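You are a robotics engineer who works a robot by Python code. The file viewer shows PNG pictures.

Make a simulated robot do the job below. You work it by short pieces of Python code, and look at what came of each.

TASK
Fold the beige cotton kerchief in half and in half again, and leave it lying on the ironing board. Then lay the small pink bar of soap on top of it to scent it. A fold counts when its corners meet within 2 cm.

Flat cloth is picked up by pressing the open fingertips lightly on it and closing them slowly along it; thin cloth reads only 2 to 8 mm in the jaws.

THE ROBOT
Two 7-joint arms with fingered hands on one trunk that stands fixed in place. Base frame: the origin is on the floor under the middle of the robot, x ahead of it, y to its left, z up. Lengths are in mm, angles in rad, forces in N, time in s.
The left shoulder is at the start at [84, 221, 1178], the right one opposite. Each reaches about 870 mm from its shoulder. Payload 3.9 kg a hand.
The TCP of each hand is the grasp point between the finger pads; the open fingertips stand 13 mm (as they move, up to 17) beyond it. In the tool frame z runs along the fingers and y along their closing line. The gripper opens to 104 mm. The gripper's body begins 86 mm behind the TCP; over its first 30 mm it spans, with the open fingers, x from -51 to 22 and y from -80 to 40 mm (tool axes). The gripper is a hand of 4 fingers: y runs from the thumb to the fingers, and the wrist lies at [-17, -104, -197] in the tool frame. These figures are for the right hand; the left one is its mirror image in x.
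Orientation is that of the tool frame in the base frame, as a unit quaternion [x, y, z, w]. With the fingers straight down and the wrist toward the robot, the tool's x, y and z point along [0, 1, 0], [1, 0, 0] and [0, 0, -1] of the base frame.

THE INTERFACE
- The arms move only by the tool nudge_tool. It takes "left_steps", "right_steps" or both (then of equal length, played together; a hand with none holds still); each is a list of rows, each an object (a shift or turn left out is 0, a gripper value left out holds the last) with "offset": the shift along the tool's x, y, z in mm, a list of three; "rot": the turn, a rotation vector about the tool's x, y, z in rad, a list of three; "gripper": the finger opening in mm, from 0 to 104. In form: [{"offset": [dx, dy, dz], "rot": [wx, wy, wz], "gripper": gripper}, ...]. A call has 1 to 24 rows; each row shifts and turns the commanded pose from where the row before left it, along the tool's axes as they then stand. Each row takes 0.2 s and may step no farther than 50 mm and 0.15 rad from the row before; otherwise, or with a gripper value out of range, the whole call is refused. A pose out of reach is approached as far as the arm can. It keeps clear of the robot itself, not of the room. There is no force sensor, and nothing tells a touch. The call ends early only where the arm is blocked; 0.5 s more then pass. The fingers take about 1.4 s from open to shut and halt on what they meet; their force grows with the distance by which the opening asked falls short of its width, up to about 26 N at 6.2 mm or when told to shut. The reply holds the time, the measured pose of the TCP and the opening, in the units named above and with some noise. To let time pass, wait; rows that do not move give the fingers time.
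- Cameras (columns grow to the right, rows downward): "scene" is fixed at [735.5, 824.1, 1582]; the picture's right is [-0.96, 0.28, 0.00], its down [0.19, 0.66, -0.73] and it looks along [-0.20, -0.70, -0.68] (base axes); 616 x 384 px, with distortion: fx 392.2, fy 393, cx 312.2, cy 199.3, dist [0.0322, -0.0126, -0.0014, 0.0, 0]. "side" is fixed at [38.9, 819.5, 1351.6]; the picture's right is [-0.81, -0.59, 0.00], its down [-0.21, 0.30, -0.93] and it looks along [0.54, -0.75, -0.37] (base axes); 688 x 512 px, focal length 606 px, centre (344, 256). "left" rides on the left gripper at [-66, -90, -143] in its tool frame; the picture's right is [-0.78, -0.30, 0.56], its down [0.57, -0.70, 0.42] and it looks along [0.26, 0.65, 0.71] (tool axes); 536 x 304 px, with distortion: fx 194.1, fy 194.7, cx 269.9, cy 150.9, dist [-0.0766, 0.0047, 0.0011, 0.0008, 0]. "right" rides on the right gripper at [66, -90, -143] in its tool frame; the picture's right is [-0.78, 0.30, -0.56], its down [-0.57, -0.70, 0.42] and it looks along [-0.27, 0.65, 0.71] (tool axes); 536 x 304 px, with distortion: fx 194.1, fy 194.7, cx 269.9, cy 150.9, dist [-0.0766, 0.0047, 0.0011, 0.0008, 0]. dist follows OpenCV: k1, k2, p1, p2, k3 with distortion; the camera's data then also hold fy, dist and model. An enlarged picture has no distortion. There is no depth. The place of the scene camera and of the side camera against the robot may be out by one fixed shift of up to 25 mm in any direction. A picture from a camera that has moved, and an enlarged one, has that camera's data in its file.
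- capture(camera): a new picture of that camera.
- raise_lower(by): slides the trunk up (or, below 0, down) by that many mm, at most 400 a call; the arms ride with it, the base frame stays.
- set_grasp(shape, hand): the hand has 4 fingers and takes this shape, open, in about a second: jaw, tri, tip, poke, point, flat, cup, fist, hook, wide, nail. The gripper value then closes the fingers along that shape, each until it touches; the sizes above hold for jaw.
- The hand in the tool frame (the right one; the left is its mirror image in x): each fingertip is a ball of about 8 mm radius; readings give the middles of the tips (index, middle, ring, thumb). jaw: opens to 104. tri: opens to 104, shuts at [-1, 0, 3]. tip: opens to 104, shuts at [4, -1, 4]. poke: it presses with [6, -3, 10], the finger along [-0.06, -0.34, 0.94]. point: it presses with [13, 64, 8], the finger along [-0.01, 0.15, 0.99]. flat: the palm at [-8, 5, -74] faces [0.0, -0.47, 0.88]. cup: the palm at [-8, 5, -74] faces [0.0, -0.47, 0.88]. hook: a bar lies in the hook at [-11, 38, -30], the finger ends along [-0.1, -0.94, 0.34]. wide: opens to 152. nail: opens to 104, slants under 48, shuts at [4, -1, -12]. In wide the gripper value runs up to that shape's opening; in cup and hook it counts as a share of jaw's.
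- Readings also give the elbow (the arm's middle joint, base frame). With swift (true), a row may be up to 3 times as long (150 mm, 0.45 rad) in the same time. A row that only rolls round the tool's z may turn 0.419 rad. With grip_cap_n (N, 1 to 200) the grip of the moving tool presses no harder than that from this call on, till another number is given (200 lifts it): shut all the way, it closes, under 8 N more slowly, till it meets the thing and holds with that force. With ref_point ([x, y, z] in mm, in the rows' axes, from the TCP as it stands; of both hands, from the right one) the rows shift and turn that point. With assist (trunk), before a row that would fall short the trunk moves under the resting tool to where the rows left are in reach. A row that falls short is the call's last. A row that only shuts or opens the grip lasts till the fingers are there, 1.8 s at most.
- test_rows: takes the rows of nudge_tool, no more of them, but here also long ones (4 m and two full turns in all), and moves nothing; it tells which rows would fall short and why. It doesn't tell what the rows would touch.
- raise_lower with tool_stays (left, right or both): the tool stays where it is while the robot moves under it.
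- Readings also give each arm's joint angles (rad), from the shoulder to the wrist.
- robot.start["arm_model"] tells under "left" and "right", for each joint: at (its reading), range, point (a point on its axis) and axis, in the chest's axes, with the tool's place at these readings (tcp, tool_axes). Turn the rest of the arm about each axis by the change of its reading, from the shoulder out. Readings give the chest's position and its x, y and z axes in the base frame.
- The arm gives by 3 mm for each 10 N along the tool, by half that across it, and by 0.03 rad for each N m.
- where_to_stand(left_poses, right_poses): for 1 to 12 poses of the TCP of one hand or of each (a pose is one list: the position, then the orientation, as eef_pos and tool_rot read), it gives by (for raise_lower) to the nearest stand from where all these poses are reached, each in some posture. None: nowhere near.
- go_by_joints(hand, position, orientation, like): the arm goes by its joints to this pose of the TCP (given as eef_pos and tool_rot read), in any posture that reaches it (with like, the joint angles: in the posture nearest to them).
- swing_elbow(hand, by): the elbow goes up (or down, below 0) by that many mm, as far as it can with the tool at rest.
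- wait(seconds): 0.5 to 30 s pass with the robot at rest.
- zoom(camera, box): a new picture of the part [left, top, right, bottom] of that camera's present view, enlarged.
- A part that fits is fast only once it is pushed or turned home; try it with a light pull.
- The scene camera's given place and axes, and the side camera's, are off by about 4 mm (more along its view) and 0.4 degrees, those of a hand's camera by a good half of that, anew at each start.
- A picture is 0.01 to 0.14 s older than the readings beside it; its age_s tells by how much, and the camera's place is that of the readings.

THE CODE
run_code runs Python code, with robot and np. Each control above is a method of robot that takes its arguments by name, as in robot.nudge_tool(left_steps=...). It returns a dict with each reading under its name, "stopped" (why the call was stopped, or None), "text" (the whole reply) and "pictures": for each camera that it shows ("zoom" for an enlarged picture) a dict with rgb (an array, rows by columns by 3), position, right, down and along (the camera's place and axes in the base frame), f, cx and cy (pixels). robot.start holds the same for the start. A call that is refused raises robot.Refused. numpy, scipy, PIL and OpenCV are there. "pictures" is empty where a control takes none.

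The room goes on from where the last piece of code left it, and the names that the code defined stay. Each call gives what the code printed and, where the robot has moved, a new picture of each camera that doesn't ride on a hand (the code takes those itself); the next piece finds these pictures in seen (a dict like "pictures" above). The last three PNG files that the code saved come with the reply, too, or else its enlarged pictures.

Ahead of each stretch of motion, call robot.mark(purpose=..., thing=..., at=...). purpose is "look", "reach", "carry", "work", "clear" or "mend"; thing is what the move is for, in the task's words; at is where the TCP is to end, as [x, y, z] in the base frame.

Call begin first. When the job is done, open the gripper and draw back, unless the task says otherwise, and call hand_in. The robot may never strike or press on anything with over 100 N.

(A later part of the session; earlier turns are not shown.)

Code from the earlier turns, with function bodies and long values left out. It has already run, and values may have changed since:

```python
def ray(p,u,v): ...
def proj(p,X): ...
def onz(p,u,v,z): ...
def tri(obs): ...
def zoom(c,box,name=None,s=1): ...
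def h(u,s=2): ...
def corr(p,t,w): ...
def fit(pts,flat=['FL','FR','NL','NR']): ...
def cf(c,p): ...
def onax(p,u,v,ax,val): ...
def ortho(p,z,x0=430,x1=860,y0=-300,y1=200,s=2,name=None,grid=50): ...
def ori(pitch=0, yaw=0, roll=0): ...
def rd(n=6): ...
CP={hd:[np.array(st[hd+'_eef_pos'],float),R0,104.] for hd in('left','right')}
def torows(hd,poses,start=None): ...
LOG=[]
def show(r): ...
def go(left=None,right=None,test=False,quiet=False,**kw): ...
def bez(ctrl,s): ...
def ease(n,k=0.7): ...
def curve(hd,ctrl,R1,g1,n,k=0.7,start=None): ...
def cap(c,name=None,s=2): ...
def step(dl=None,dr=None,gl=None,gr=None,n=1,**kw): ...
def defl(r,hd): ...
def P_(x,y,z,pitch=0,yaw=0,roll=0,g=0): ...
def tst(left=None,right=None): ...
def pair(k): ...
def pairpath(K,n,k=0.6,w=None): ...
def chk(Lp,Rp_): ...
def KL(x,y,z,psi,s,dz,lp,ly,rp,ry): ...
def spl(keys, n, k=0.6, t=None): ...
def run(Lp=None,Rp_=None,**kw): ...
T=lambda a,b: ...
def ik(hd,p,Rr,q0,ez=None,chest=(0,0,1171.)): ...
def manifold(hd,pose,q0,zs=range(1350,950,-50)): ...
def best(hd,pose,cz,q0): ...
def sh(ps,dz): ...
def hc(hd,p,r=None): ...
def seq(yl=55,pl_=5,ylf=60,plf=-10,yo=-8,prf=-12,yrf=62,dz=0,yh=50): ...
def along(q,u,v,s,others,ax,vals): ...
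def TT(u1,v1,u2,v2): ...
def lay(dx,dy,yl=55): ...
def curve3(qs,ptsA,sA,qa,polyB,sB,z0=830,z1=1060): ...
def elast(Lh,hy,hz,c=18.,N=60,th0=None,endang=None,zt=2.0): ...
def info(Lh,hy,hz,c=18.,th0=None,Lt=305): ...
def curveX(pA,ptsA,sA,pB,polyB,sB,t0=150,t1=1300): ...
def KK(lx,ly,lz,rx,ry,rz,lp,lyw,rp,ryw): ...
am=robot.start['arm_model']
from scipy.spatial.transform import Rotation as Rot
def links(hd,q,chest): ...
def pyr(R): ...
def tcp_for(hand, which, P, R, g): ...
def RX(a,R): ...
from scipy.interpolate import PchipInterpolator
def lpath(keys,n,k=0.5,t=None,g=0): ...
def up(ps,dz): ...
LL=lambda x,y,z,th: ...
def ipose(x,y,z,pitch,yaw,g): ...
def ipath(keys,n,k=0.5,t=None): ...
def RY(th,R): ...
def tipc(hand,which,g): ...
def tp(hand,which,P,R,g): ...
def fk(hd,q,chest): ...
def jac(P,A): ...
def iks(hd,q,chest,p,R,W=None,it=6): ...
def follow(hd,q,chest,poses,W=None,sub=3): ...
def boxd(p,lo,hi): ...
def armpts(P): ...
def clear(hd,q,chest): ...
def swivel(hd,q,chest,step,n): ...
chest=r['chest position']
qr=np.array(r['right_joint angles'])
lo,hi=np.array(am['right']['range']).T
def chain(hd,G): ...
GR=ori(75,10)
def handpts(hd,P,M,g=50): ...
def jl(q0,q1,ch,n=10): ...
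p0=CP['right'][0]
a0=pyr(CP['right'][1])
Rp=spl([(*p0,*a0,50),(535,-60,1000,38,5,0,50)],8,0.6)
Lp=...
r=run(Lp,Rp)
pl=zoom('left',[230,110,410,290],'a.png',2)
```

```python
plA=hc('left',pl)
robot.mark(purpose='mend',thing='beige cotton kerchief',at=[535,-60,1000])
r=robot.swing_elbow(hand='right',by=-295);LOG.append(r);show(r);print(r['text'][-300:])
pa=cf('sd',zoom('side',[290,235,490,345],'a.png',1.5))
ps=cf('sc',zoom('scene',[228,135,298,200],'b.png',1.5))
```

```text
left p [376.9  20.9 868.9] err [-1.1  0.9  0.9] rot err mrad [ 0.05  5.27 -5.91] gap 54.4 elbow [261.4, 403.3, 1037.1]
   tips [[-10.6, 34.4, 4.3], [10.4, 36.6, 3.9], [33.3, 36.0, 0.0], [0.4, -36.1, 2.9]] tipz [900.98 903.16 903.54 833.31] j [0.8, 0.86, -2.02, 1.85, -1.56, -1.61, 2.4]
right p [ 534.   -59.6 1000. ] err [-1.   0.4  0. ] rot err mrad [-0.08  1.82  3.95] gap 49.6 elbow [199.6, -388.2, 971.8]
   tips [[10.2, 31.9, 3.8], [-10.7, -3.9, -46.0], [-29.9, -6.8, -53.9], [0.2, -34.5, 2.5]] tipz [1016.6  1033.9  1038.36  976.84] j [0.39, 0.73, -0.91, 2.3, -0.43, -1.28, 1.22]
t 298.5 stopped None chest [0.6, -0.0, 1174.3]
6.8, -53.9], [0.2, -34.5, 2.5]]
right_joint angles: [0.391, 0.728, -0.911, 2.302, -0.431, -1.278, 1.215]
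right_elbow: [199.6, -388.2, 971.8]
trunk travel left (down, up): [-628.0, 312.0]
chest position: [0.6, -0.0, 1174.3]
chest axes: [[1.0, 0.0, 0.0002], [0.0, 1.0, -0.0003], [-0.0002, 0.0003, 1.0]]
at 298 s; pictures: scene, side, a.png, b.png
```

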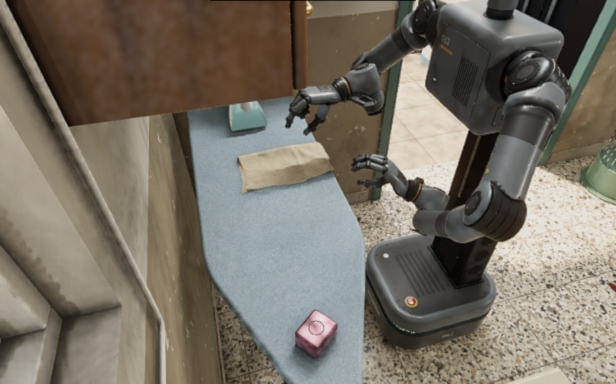

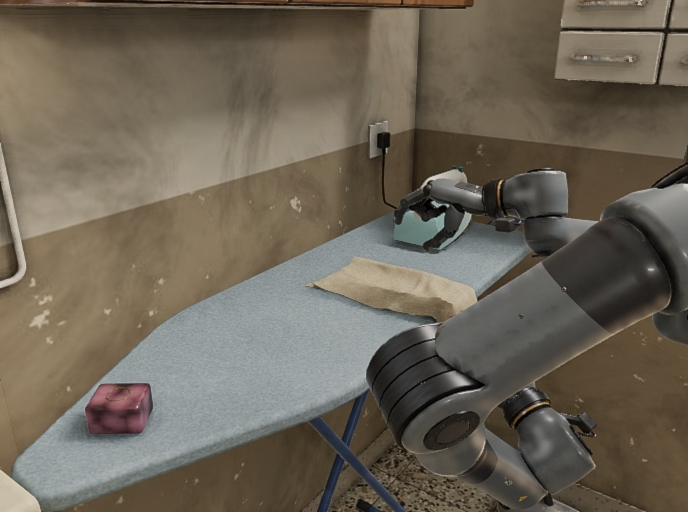

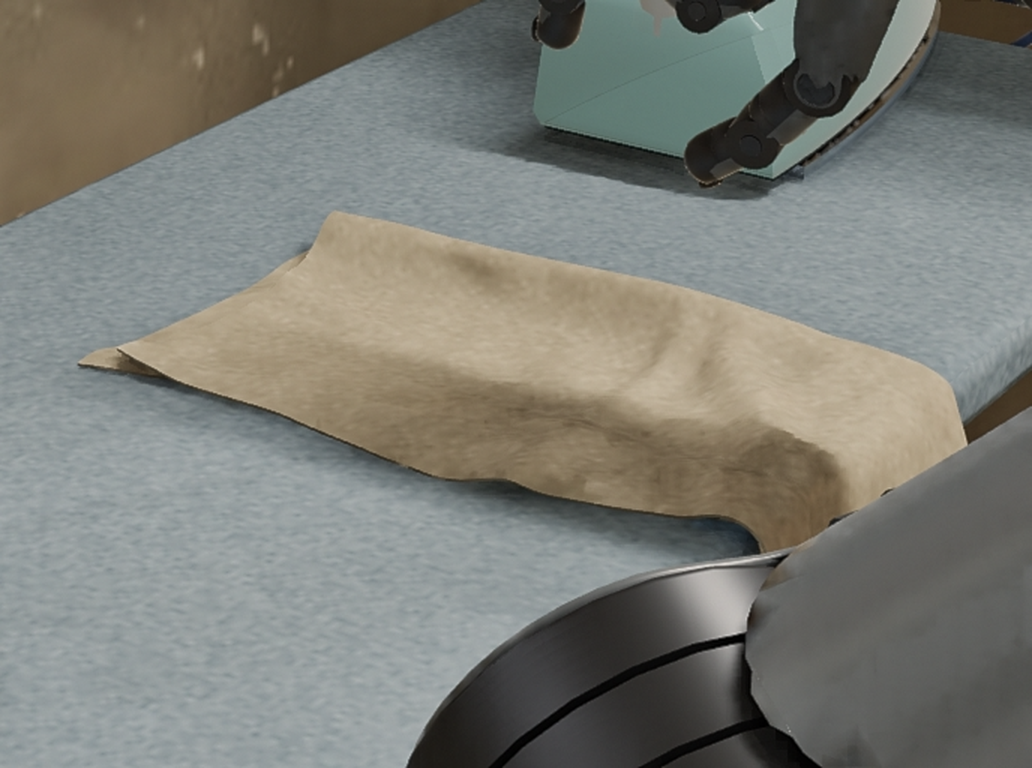

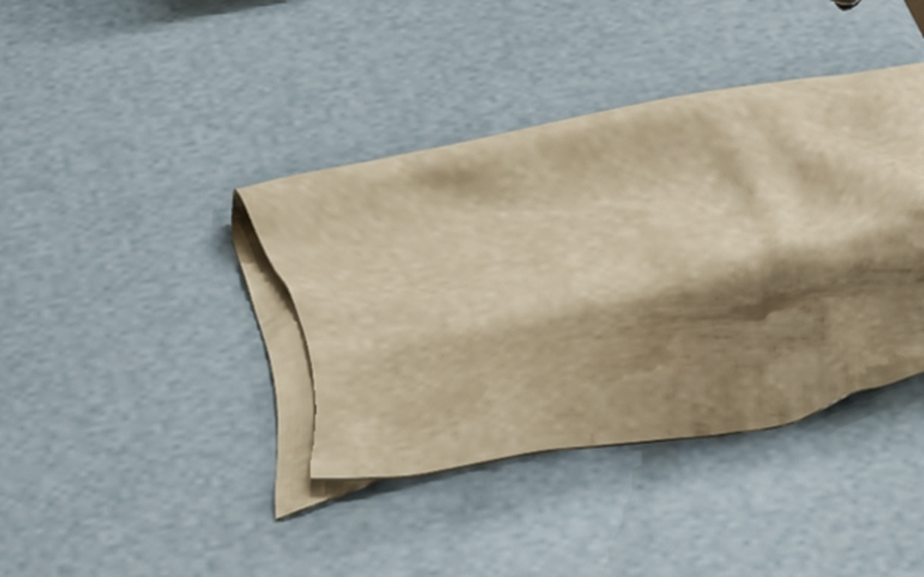

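```python
Bf=TT(79,365,277,518);Tf=TT(117,348,311,476);Ff=TT(333,211,236,188);print(Bf,Tf,Ff)
r=LOG[-1];qr=np.array(r['right_joint angles']);ql=np.array(r['left_joint angles'])
loL,hiL=np.array(am['left']['range']).T
for cz in(1175,1230,1255):
    def rise(hd,q):
        P,A,M=fk(hd,q,r['chest position'])
        for z in np.linspace(r['chest position'][2],cz,10): q=iks(hd,q,[0,0,z],P[7],M)
        return q
    ch=[0,0,cz];q=rise('right',qr)
    C_=[(np.array([440,-112,985.]),ori(52,10)),(np.array([378,-128,925.]),ori(68,10))]+chain('right',GR)
    Q2=follow('right',q,ch,C_);cl=[clear('right',x,ch) for x in Q2]
    print(cz,'R scoop',np.round(Q2[2],2),'cup',min(c['cup'] for c in cl),'lim',round(min(np.min(np.minimum(x-lo,hi-x)) for x in Q2),2),'end',np.round(Q2[-1],2),cl[-1]['E'])
    q=rise('left',ql);Q2=follow('left',q,ch,chain('left',ori(75,-30)));cl=[clear('left',x,ch) for x in Q2]
    print(cz,'L scoop',np.round(Q2[1],2),'cab',min(c['cab'] for c in cl),'lim',round(min(np.min(np.minimum(x-loL,hiL-x)) for x in Q2),2),'end',np.round(Q2[-1],2),cl[-2]['E'])
```

```text
(array([709.28,  31.16, 882.02]), [0.2, 0.2]) (array([697.13,  24.11, 889.44]), [0.0, 0.0]) (array([ 698.2 , -112.6 ,  898.03]), [0.0, 0.0])
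1175 R scoop [-0.17  0.98 -1.    1.91 -1.98 -1.24  2.45] cup 185 lim 0.03 end [ 1.07  0.5  -0.78  1.13  1.   -1.37  0.69] [351.0, -291.0, 1084.0]
1175 L scoop [ 0.87  0.78 -1.93  1.73 -1.45 -1.5   2.47] cab 191 lim 0.13 end [ 1.52  0.63 -1.65  1.12  2.   -0.7   0.74] [366.0, 308.0, 1215.0]
1230 R scoop [-0.1   0.89 -1.1   1.69 -2.   -1.33  2.53] cup 137 lim 0.09 end [ 1.05  0.49 -0.89  1.05  1.03 -1.23  0.69] [347.0, -287.0, 1128.0]
1230 L scoop [ 0.79  0.68 -1.94  1.52 -1.48 -1.53  2.56] cab 175 lim 0.23 end [ 1.46  0.54 -1.7   1.    2.06 -0.63  0.65] [372.0, 290.0, 1247.0]
1255 R scoop [-0.07  0.84 -1.13  1.59 -2.01 -1.37  2.57] cup 116 lim 0.13 end [ 1.05  0.47 -0.93  1.    1.04 -1.17  0.68] [347.0, -282.0, 1149.0]
1255 L scoop [ 0.76  0.62 -1.95  1.41 -1.5  -1.55  2.6 ] cab 152 lim 0.0 end [ 1.59  0.37 -2.57  0.81  0.47  0.56  2.81] [380.0, 231.0, 1297.0]
at 298 s; pictures: none, as the robot has not moved
```

```python
def dense(C_,k=3):
    o=[C_[0]]
    for a,b in zip(C_[:-1],C_[1:]):
        for s in np.arange(1,k+1)/k: o.append((a[0]+(b[0]-a[0])*s,Rot.from_rotvec((b[1]*a[1].inv()).as_rotvec()*s)*a[1],b[2]))
    return o
for cz in(1175,1215):
    ch=[0,0,cz]
    for yl in(-15,-22,-30):
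        q=rise('left',ql);Q2=np.array(follow('left',q,ch,dense(chain('left',ori(75,yl))),sub=1))
        print(cz,yl,'min|j6|',np.abs(Q2[:,5]).min().round(2),'lim',round(min(np.min(np.minimum(x-loL,hiL-x)) for x in Q2),2),'end',np.round(Q2[-4],2),clear('left',Q2[-4],ch))
    q=rise('right',qr)
    C_=[(np.array([440,-112,985.]),ori(52,10),0),(np.array([378,-128,925.]),ori(68,10),0)]+chain('right',GR)
    Q2=np.array(follow('right',q,ch,dense(C_),sub=1));print(cz,'R min|j6|',np.abs(Q2[:,5]).min().round(2),'j4max',Q2[:,3].max().round(2),'cup',min(clear('right',x,ch)['cup'] for x in Q2))
```

```text
1175 -15 min|j6| 1.1 lim 0.09 end [ 1.29  0.59 -1.22  1.27  1.35 -1.14  0.99] {'cup': 626, 'cab': 223, 'brd': 181, 'cam': 201, 'E': [366.0, 293.0, 1140.0]}
1175 -22 min|j6| 0.85 lim 0.08 end [ 1.42  0.69 -1.47  1.31  1.63 -0.89  0.98] {'cup': 648, 'cab': 218, 'brd': 173, 'cam': 202, 'E': [366.0, 308.0, 1180.0]}
1175 -30 min|j6| 0.41 lim 0.12 end [ 1.57  0.72 -1.72  1.31  1.99 -0.64  0.85] {'cup': 669, 'cab': 209, 'brd': 161, 'cam': 201, 'E': [366.0, 306.0, 1217.0]}
1175 R min|j6| 0.84 j4max 2.51 cup 183
1215 -15 min|j6| 1.02 lim 0.15 end [ 1.27  0.56 -1.29  1.22  1.35 -1.05  0.98] {'cup': 626, 'cab': 218, 'brd': 181, 'cam': 201, 'E': [365.0, 287.0, 1168.0]}
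1215 -22 min|j6| 0.77 lim 0.15 end [ 1.4   0.64 -1.53  1.26  1.63 -0.81  0.96] {'cup': 648, 'cab': 209, 'brd': 173, 'cam': 202, 'E': [368.0, 298.0, 1206.0]}
1215 -30 min|j6| 0.24 lim 0.2 end [ 1.54  0.66 -1.79  1.25  2.05 -0.57  0.8 ] {'cup': 669, 'cab': 196, 'brd': 161, 'cam': 201, 'E': [371.0, 293.0, 1242.0]}
1215 R min|j6| 0.85 j4max 2.46 cup 153
at 298 s; pictures: none, as the robot has not moved
```

```python
robot.mark(purpose='reach',thing='beige cotton kerchief',at=[385,-126,868])
r=robot.set_grasp(shape='tip',hand='left');LOG.append(r);CP['left'][2]=104.
r=robot.raise_lower(by=60,tool_stays='both');LOG.append(r);show(r)
GL=ori(75,-20)
Rp=spl([(535,-60,1000,38,5,0,50),(440,-108,985,52,9,0,56),(380,-124,925,68,10,0,60),(385,-124,868,75,10,0,60)],12,0.5)
Lp=spl([(378,20,868,75,-30,0,104),(385,14,864,75,-20,0,60)],12,0.5)
Q2=follow('right',r['right_joint angles'],r['chest position'],Rp,sub=1)
print([clear('right',q,r['chest position'])['cup'] for q in Q2],np.round(Q2[-1],2),max(q[3] for q in Q2))
assert min(clear('right',q,r['chest position'])['cup'] for q in Q2)>110
r=run(Lp,Rp)
pr=hc('right',zoom('right',[130,110,330,300],'a.png',2))
pl=hc('left',zoom('left',[230,110,410,290],'b.png',2))
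ps=cf('sc',zoom('scene',[300,135,360,190],'c.png',1.5))
```

```text
left p [377.   20.5 868.5] err [-1.   0.5  0.5] rot err mrad [-0.82  4.34 -2.69] gap 92.0 elbow [253.0, 379.8, 1061.9]
   tips [[-12.2, 58.0, 2.8], [10.5, -3.0, -45.4], [29.2, -6.3, -54.4], [-0.5, -60.2, 1.0]] tipz [923.77 877.47 876.59 810.14] j [0.72, 0.74, -2.03, 1.62, -1.57, -1.65, 2.5]
right p [534.  -59.7 999.8] err [-1.   0.3 -0.2] rot err mrad [ 3.18 -1.17  3.55] gap 49.6 elbow [172.0, -391.4, 1020.1]
   tips [[10.2, 31.9, 3.8], [-10.7, -3.9, -46.0], [-29.9, -6.8, -53.9], [0.2, -34.5, 2.5]] tipz [1016.52 1033.57 1037.94  976.55] j [0.3, 0.73, -0.97, 2.19, -0.58, -1.16, 1.33]
t 301.0 stopped None chest [1.0, 0.1, 1233.6]
[208, 198, 187, 173, 160, 149, 144, 150, 163, 177, 188, 195] [-0.09  0.86 -1.1   1.68 -2.01 -1.33  2.52] 2.308344401498352
left p [383.7  14.4 865.8] err [-1.3  0.4  1.8] rot err mrad [-1.17  5.25 -5.39] gap 62.8 elbow [240.4, 361.5, 1036.6]
   tips [[-9.9, 36.2, 4.8], [11.2, -4.1, -47.9], [30.0, -7.1, -55.0], [0.1, -37.9, 2.9]] tipz [899.49 874.42 873.34 828.47] j [0.63, 0.65, -1.95, 1.57, -1.5, -1.71, 2.37]
right p [ 385.6 -124.4  868.2] err [ 0.6 -0.4  0.2] rot err mrad [2.02 3.15 3.9 ] gap 59.0 elbow [55.6, -424.8, 1027.7]
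   tips [[10.7, 37.0, 3.8], [-10.7, -3.9, -46.0], [-29.9, -6.8, -53.9], [0.1, -38.9, 3.6]] tipz [902.95 876.44 875.65 829.71] j [-0.1, 0.86, -1.1, 1.67, -2.01, -1.33, 2.52]
t 304.0 stopped None chest [-0.1, -1.1, 1234.7]
at 304 s; pictures: scene, side, a.png, b.png, c.png
```

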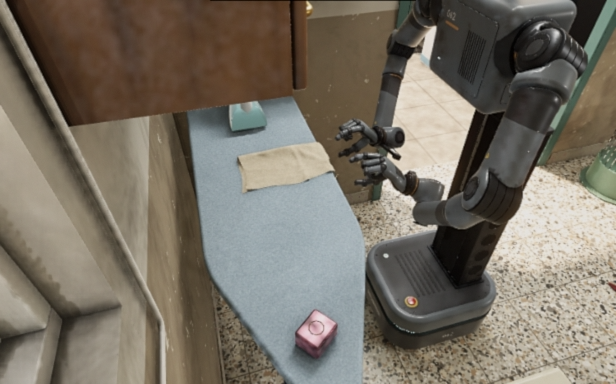

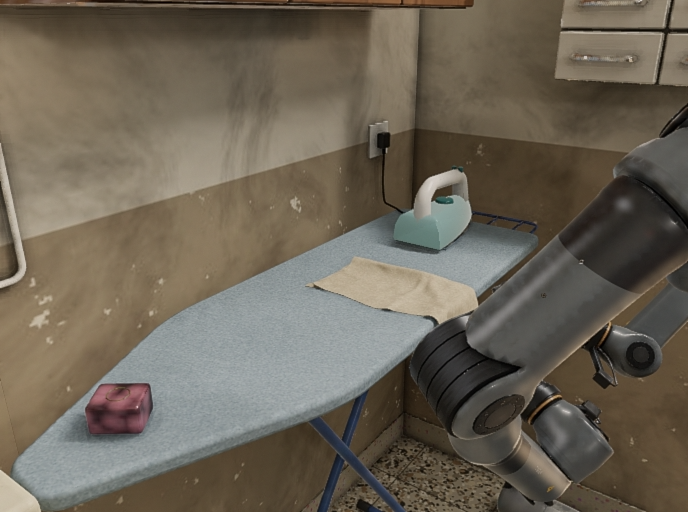

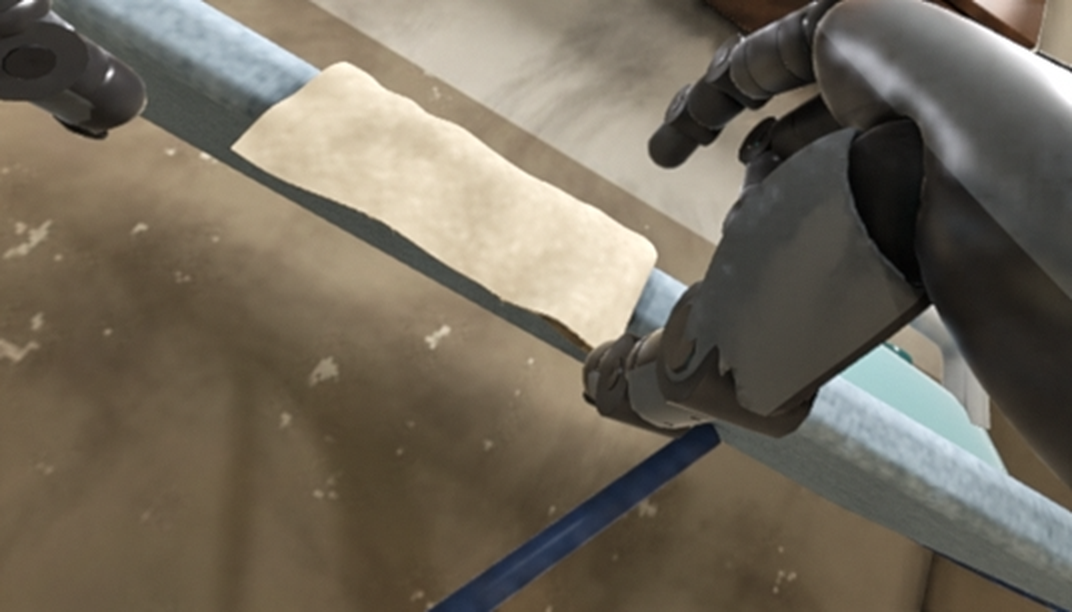

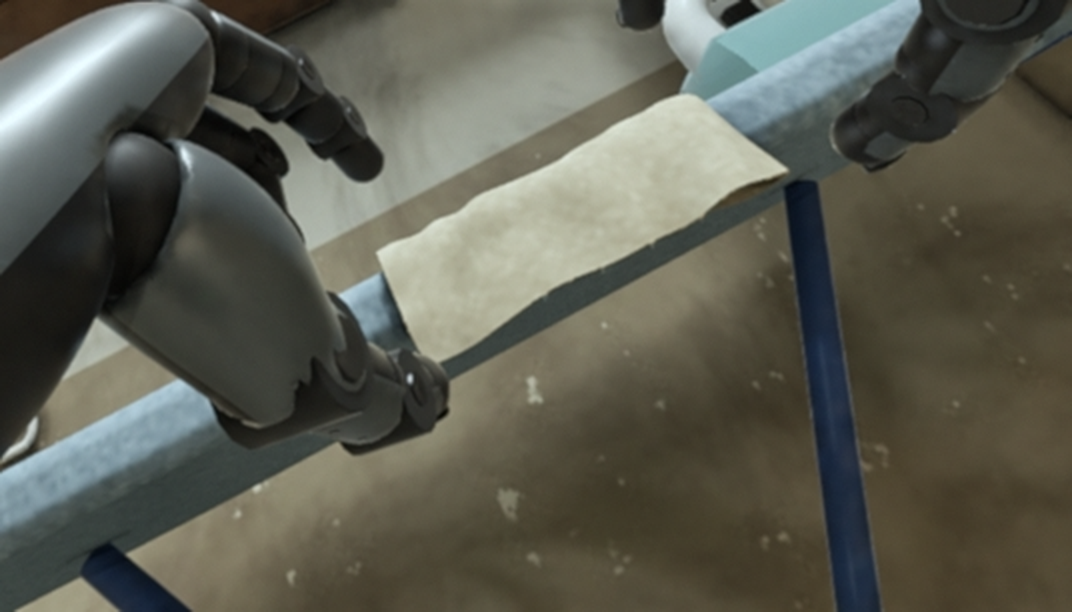

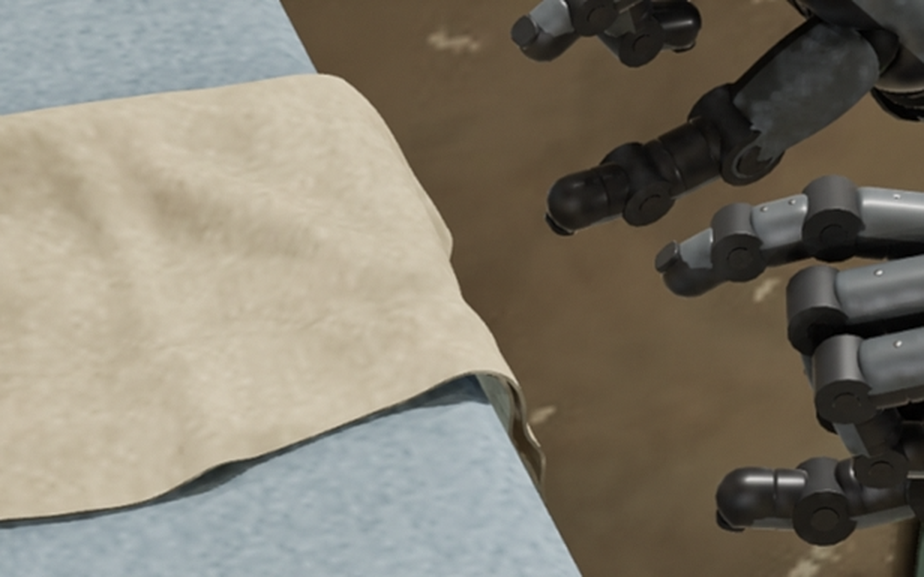

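```python
print('Tn',tri([(pr,h(231),h(148)),(pl,h(441),h(363))]))
print('Tn3',tri([(pr,h(231),h(148)),(ps,h(545,1.5),h(492,1.5))]))
print('split',tri([(pr,h(537),h(313)),(pl,h(718),h(202))]))
hemR=[(231,148),(270,175),(320,195),(370,215),(400,233),(450,267),(500,298),(540,313),(565,327),(590,346)]
hemL=[(441,363),(480,342),(520,312),(548,291),(600,268),(650,244),(700,218),(720,202),(750,185),(790,173)]
HL=np.vstack([np.linspace(a,b,20) for a,b in zip(hemL[:-1],hemL[1:])])
for u,v in hemR:
    best=min((tri([(pr,h(u),h(v)),(pl,h(a),h(b))]) for a,b in HL),key=lambda t:t[1][0]+t[1][1]);print((u,v),best)
for x in(412,416,420,424): print('Fn',onax(pl,h(790),h(173),0,x))
print('Fn tri',tri([(pl,h(790),h(173)),(ps,h(452,1.5),h(250,1.5))]))
a=zoom('right',[150,115,220,170],'a.png',2);b=zoom('scene',[322,160,342,186],'b.png',1.5)
```

```text
Tn (array([419.64,   8.06, 834.21]), [0.3, 0.3])
Tn3 (array([432.16,  11.66, 836.37]), [2.5, 2.5])
split (array([418.23, -99.41, 836.63]), [1.0, 1.0])
(231, 148) (array([297.45, -47.09, 825.03]), [0.0, 0.0])
(270, 175) (array([300.  , -51.76, 824.67]), [0.0, 0.0])
(320, 195) (array([330.66, -48.76, 827.89]), [0.0, 0.0])
(370, 215) (array([467.77, -26.53, 840.94]), [0.0, 0.0])
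(400, 233) (array([534.16, -28.47, 846.22]), [0.0, 0.0])
(450, 267) (array([340.59, -73.9 , 828.8 ]), [0.0, 0.0])
(500, 298) (array([354.45, -85.7 , 829.37]), [0.0, 0.0])
(540, 313) (array([ 442.7 , -102.3 ,  838.12]), [0.0, 0.0])
(565, 327) (array([ 398.34, -107.26,  834.38]), [0.0, 0.0])
(590, 346) (array([ 407.92, -118.35,  834.06]), [0.1, 0.1])
Fn [ 412.   -121.57  834.42]
Fn [ 416.   -124.07  834.77]
Fn [ 420.   -126.56  835.12]
Fn [ 424.   -129.05  835.46]
Fn tri (array([ 415.79, -119.85,  830.18]), [5.6, 5.6])
at 304 s; pictures: a.png, b.png
```

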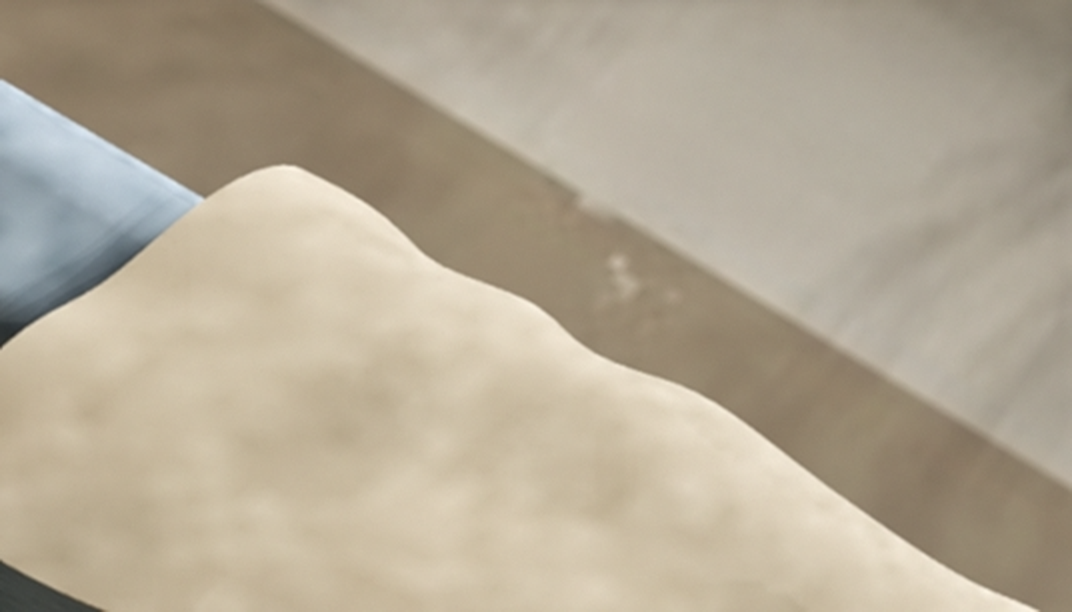

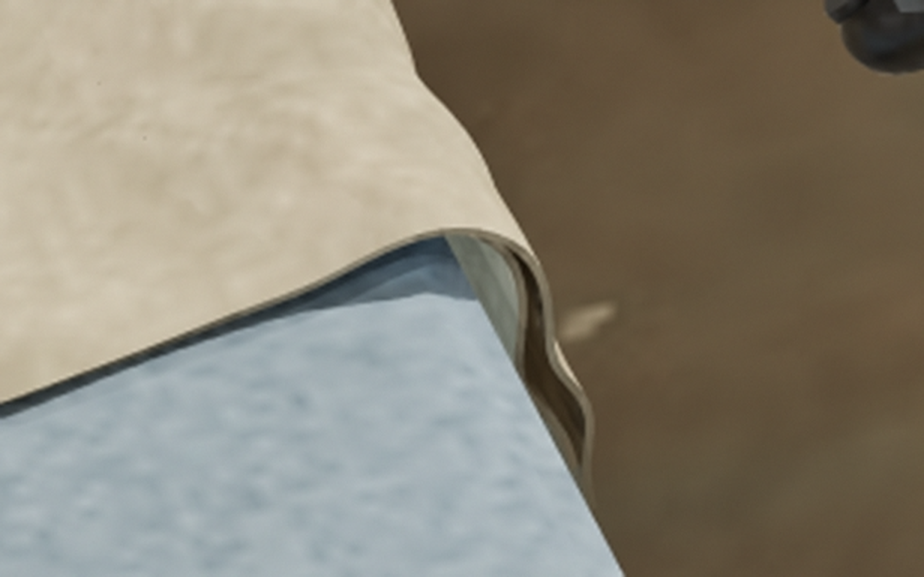

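```python
psb=cf('sc',b)
for nm,pts,y in(('lower',[(470,232),(515,265),(523,310),(516,370)],8),('upper',[(450,230),(535,260),(550,310),(553,355),(585,400),(590,450),(585,490)],14)):
    print(nm,[np.round(onax(psb,h(u,1.5),h(v,1.5),1,y)).tolist() for u,v in pts])
pa=cf('sd',zoom('side',[420,275,500,335],'a.png',1.5))
ps=cf('sc',zoom('scene',[312,138,342,168],'b.png',1.5))
pl2=hc('left',zoom('left',[325,125,395,185],'c.png',2))
```

```text
lower [[451.0, 8.0, 883.0], [444.0, 8.0, 876.0], [443.0, 8.0, 868.0], [443.0, 8.0, 858.0]]
upper [[455.0, 14.0, 889.0], [444.0, 14.0, 881.0], [442.0, 14.0, 873.0], [441.0, 14.0, 865.0], [436.0, 14.0, 857.0], [435.0, 14.0, 848.0], [435.0, 14.0, 841.0]]
at 304 s; pictures: a.png, b.png, c.png
```

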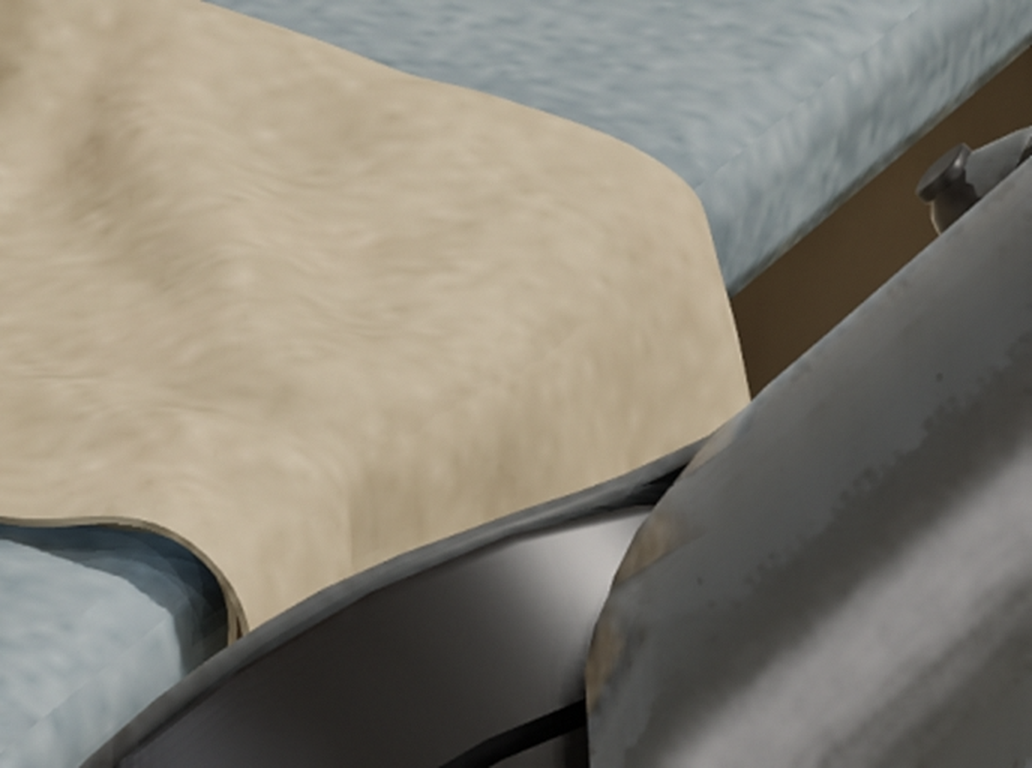

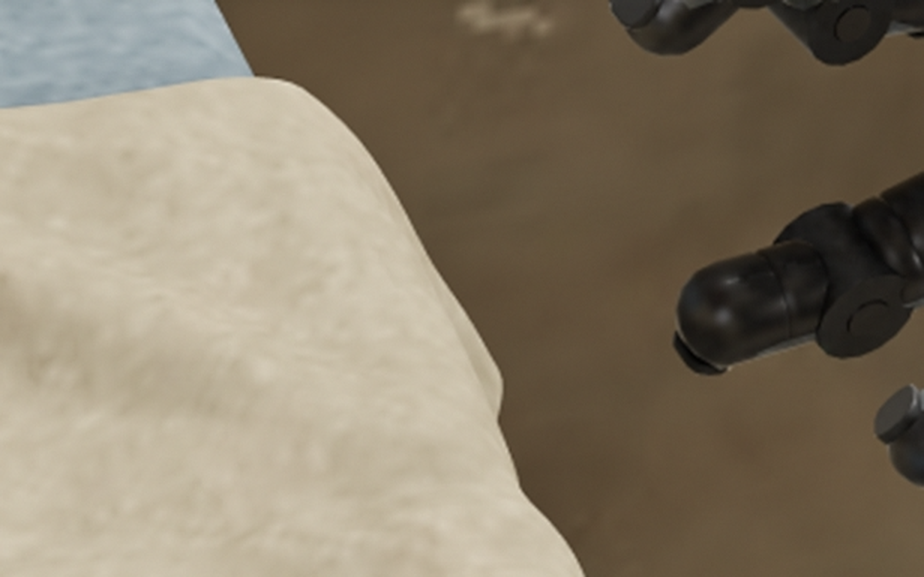

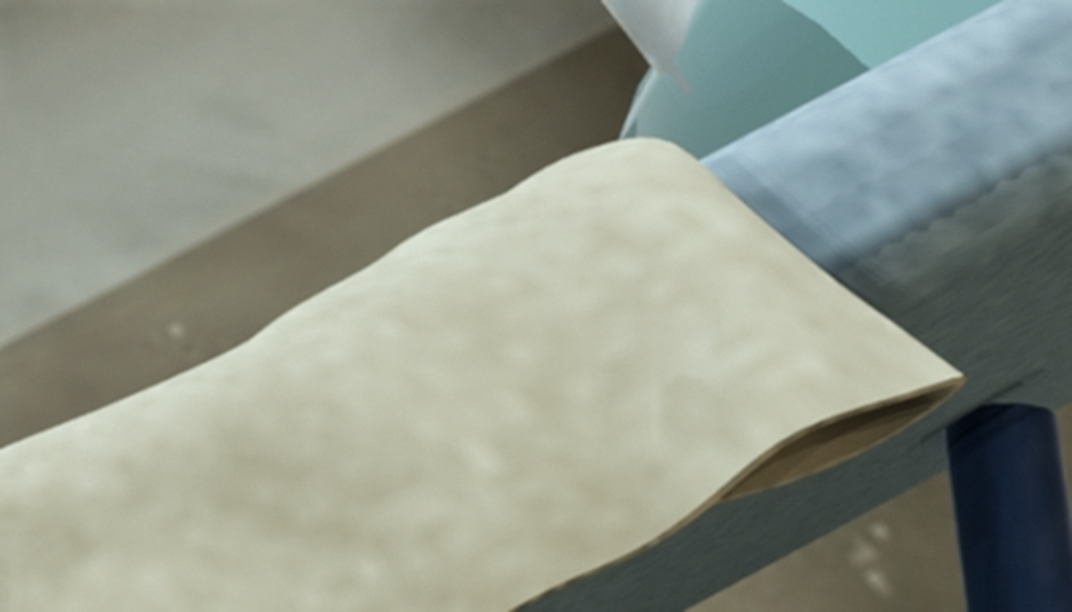

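```python
def tpath(hand,keys,n,k=0.4,t=None,which='thumb'):
    # keys: x,y,z of the tip, pitch, yaw, gap
    K=np.array(keys,float)
    if t is None: t=np.r_[0,np.cumsum(np.linalg.norm(np.diff(K[:,:3],axis=0),axis=1)+1e-3)]
    t=np.array(t,float);f=PchipInterpolator(t/t[-1],K);out=[];gl=K[0,5];g1=K[-1,5]
    for e in np.minimum(ease(n,k),1):
        v=f(e);p=tp(hand,which,v[:3],ori(v[3],v[4]),v[5]);g=v[5]
        if e>1-1e-9: g=g1
        elif abs(g-gl)<3.2 or 1e-6<abs(g1-g)<3.2: g=gl
        gl=g;out.append((p[0],p[1],float(g)))
    return out
T0=CP['right'][0]+CP['right'][1].apply(tipc('right','thumb',60));print(T0)
Rp=tpath('right',[(*T0,75,10,60),(408,-117,823,80,10,72),(438,-112,823,84,10,76),(444,-112,828,85,10,76),(442,-112,834,85,10,76),(436,-112,839,84,10,76),(429,-112,845,82,10,72),(423,-112,854,80,10,62),(420,-112,864,77,10,50),(420,-112,872,75,10,40)],16,0.2,t=[0,2,4,5,6,7,8,9,10,11])
r=LOG[-1];Q2=follow('right',r['right_joint angles'],r['chest position'],Rp,sub=1)
print(min(clear('right',q,r['chest position'])['cup'] for q in Q2),np.round(Q2[6],2))
robot.mark(purpose='reach',thing='beige cotton kerchief',at=[float(x) for x in Rp[-1][0]])
r=run(None,Rp)
pr=hc('right',zoom('right',[130,100,330,260],'a.png',2))
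pl=hc('left',zoom('left',[250,100,410,240],'b.png',2))
ps=cf('sc',zoom('scene',[300,135,360,190],'c.png',1.5))
```

```text
[ 377.95 -125.24  830.06]
196 [ 0.05  0.7  -1.07  1.44 -2.08 -1.4   2.63]
left p [383.8  14.3 865.8] err [-1.2  0.3  1.8] rot err mrad [-0.47  4.26 -6.69] gap 62.8 elbow [240.4, 361.5, 1036.6]
   tips [[-9.9, 36.2, 4.8], [10.8, -4.0, -46.0], [30.2, -6.6, -54.2], [0.4, -39.0, 3.0]] tipz [899.49 874.   873.6  827.38] j [0.63, 0.65, -1.95, 1.57, -1.5, -1.71, 2.37]
right p [ 423.4 -111.5  900.4] err [-1.11 -0.29  0.12] rot err mrad [ 1.17 -6.01 -0.9 ] gap 46.4 elbow [76.0, -421.6, 1024.7]
   tips [[9.0, 26.4, 4.3], [-10.7, -3.9, -46.0], [-29.9, -6.8, -53.9], [-0.2, -33.6, 3.8]] tipz [924.86 908.26 907.45 866.93] j [-0.04, 0.85, -1.06, 1.74, -1.95, -1.24, 2.46]
t 307.7 stopped None chest [0.0, -1.2, 1234.7]
at 308 s; pictures: scene, side, a.png, b.png, c.png
```

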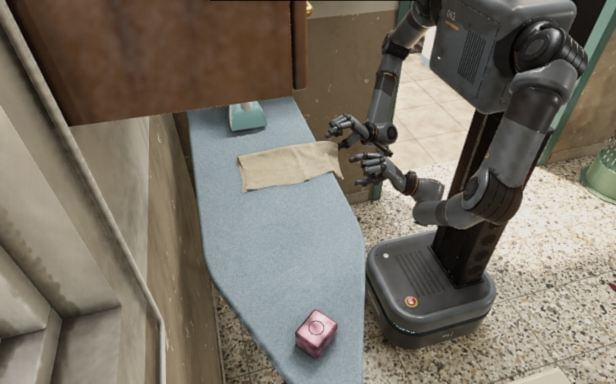

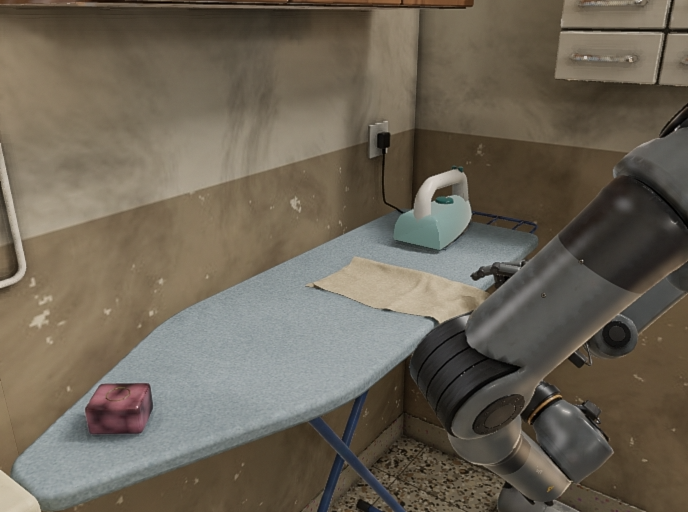

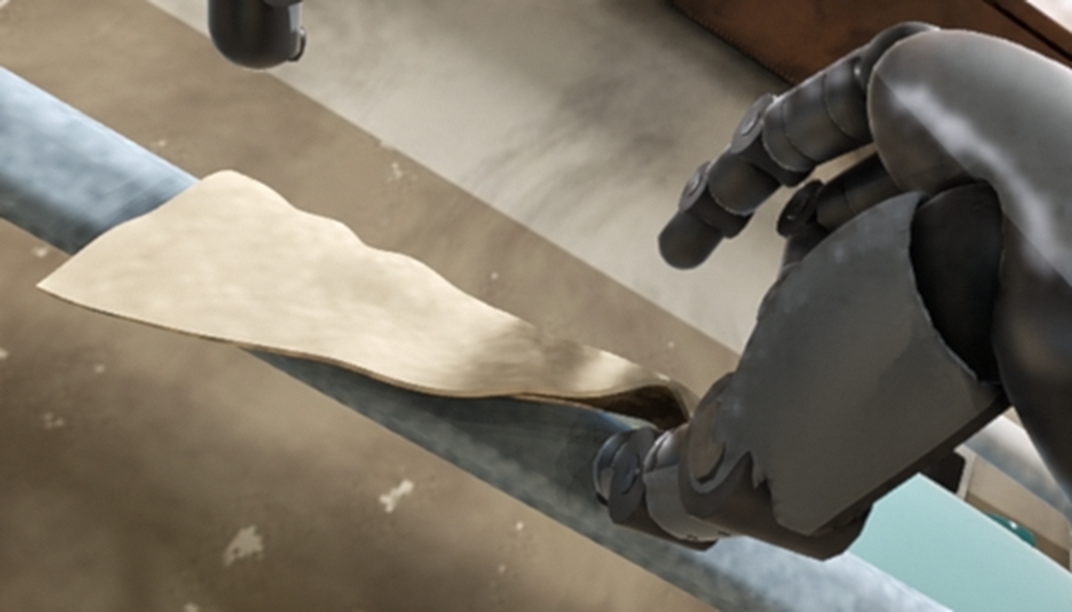

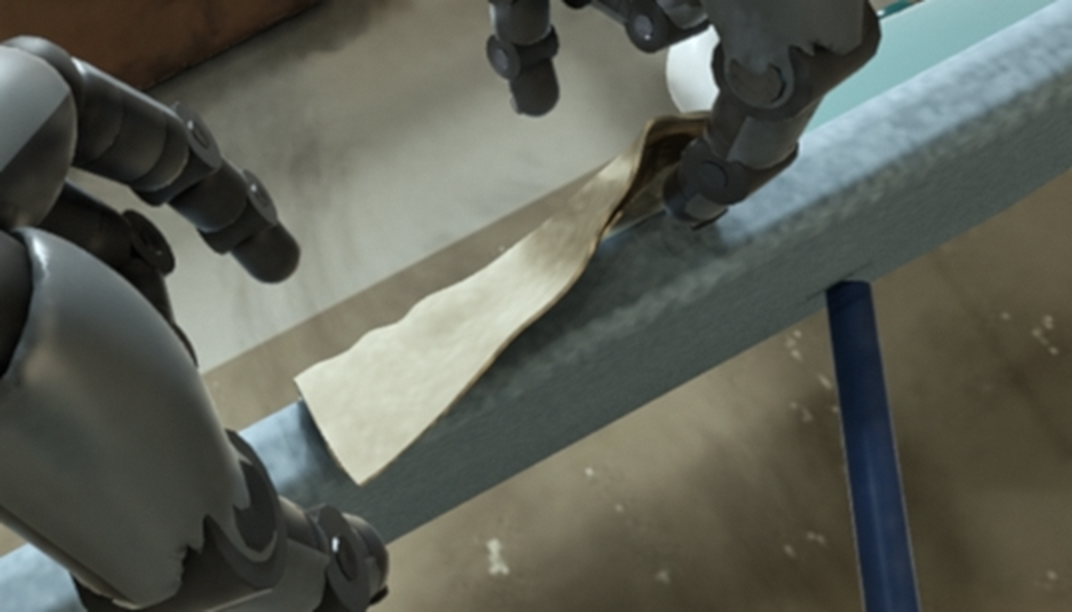

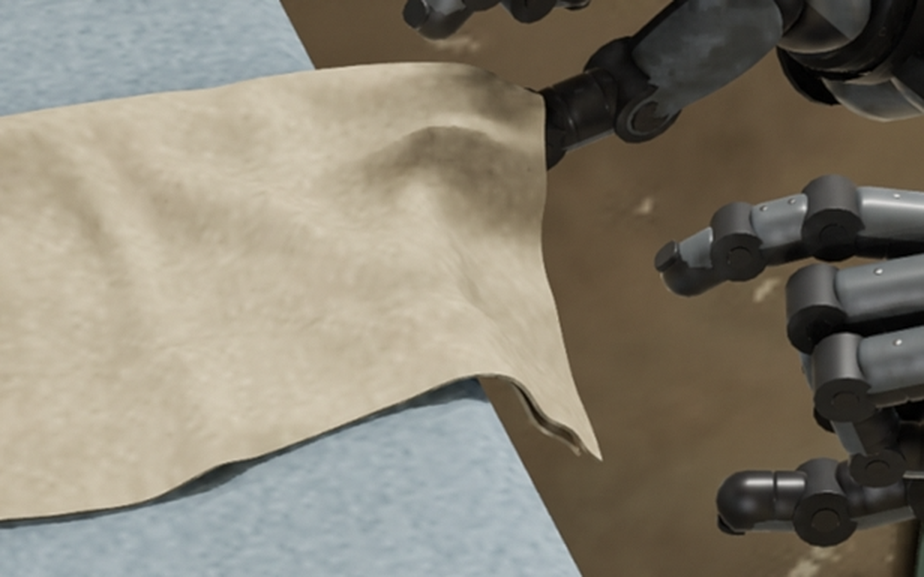

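```python
Tn=tri([(pr,h(37),h(286)),(pl,h(360),h(485)),(ps,h(602,1.5),h(461,1.5))]);print('Tn',Tn)
print('Fn',tri([(pl,h(712),h(117)),(ps,h(543,1.5),h(95,1.5))]),tri([(pr,h(695),h(400)),(ps,h(543,1.5),h(95,1.5))]))
print('hemtop',tri([(pl,h(650),h(122)),(pr,h(660),h(380))]))
for y in(2,5,8,11): print('Bn',onax(ps,h(578,1.5),h(455,1.5),1,y))
psb=cf('sc',zoom('scene',[326,166,350,184],'a.png',1.5))
psc=cf('sc',zoom('scene',[320,134,350,160],'b.png',1.5))
prb=hc('right',zoom('right',[235,165,295,215],'c.png',2))
```

```text
Tn (array([415.02,   7.61, 842.68]), [1.1, 0.6, 0.6])
Fn (array([ 392.96, -113.67,  878.69]), [0.6, 0.6]) (array([ 394.55, -109.26,  881.38]), [1.1, 1.1])
hemtop (array([389.28, -98.49, 881.17]), [2.1, 2.1])
Bn [420.62   2.   842.03]
Bn [421.82   5.   844.72]
Bn [423.02   8.   847.41]
Bn [424.21  11.   850.1 ]
at 308 s; pictures: a.png, b.png, c.png
```

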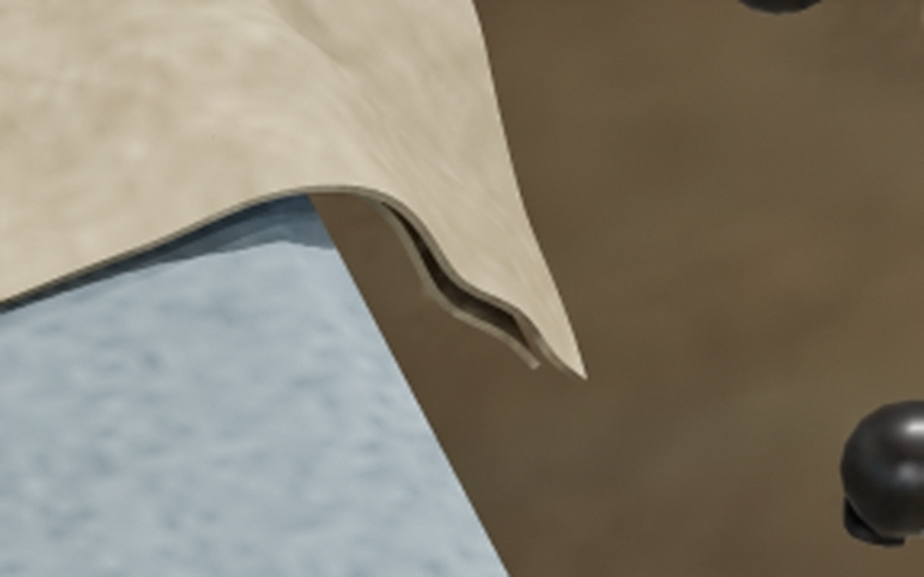

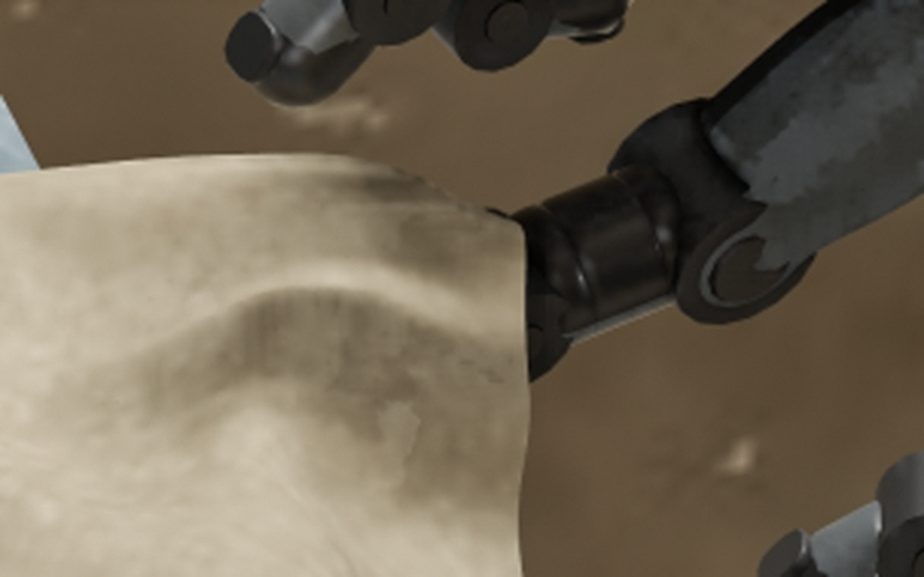

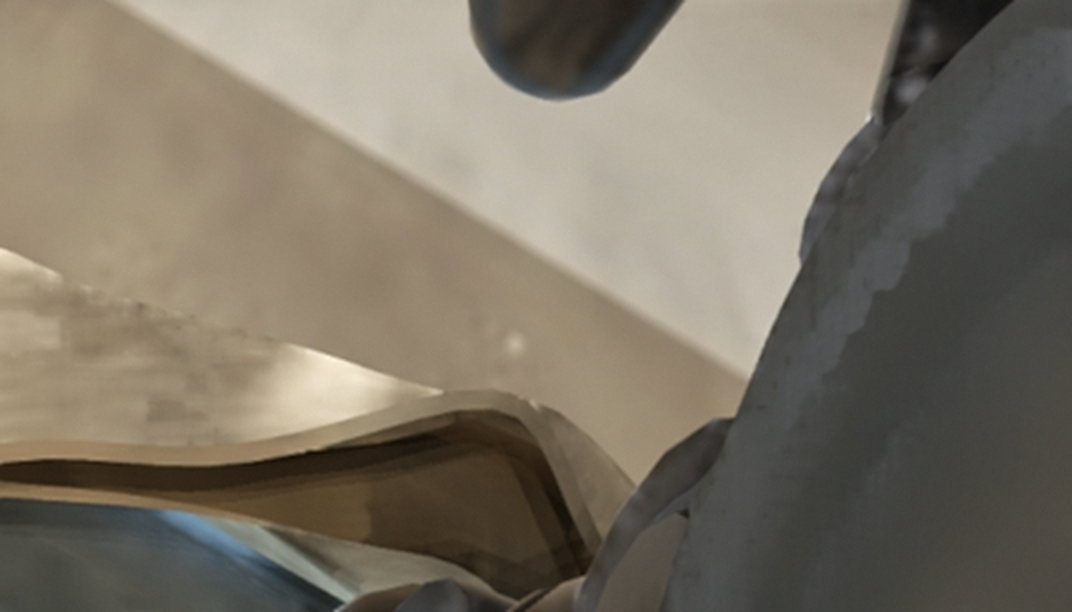

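```python
T0=CP['left'][0]+CP['left'][1].apply(tipc('left','thumb',60));print(T0)
Lp=tpath('left',[(*T0,75,-20,60),(405,2,828,78,-20,66),(430,-7,828,80,-20,68),(435,-8,834,80,-20,68),(432,-8,841,80,-20,68),(426,-7,849,79,-20,64),(421,-6,858,78,-20,56),(419,-5,867,76,-20,46),(419,-4,875,75,-20,36)],14,0.2,t=[0,2,4,5,6,7,8,9,10])
r=LOG[-1];Q2=follow('left',r['left_joint angles'],r['chest position'],Lp,sub=1);print(np.round(np.min(Q2,0),2),np.round(np.max(Q2,0),2))
robot.mark(purpose='reach',thing='beige cotton kerchief',at=[float(x) for x in Lp[-1][0]])
r=run(Lp,None)
pr=hc('right',zoom('right',[120,120,330,260],'a.png',2))
pl=hc('left',zoom('left',[250,130,430,260],'b.png',2))
ps=cf('sc',zoom('scene',[305,133,365,188],'c.png',2))
```

```text
[378.27  16.45 826.06]
[ 0.64  0.56 -1.94  1.41 -1.49 -1.71  2.33] [ 0.71  0.67 -1.88  1.65 -1.43 -1.64  2.45]
left p [423.   -3.7 902.1] err [0.19 1.69 0.75] rot err mrad [ 0.05  4.17 -2.79] gap 39.3 elbow [258.4, 360.5, 1053.6]
   tips [[-8.8, 26.1, 3.7], [11.3, -2.6, -44.8], [30.2, -6.6, -54.2], [-0.2, -28.3, 2.0]] tipz [926.32 911.34 909.92 874.27] j [0.71, 0.67, -1.9, 1.65, -1.43, -1.64, 2.33]
right p [ 424.2 -111.5  900.1] err [-0.31 -0.29 -0.18] rot err mrad [3.73 3.3  1.66] gap 40.6 elbow [76.0, -421.6, 1024.7]
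   tips [[9.0, 26.4, 4.3], [-10.7, -3.9, -46.0], [-29.9, -6.8, -53.9], [-0.2, -28.9, 2.2]] tipz [924.5  908.31 907.49 871.63] j [-0.04, 0.85, -1.06, 1.74, -1.94, -1.23, 2.46]
t 311.3 stopped None chest [0.0, -1.1, 1234.6]
at 311 s; pictures: scene, side, a.png, b.png, c.png
```

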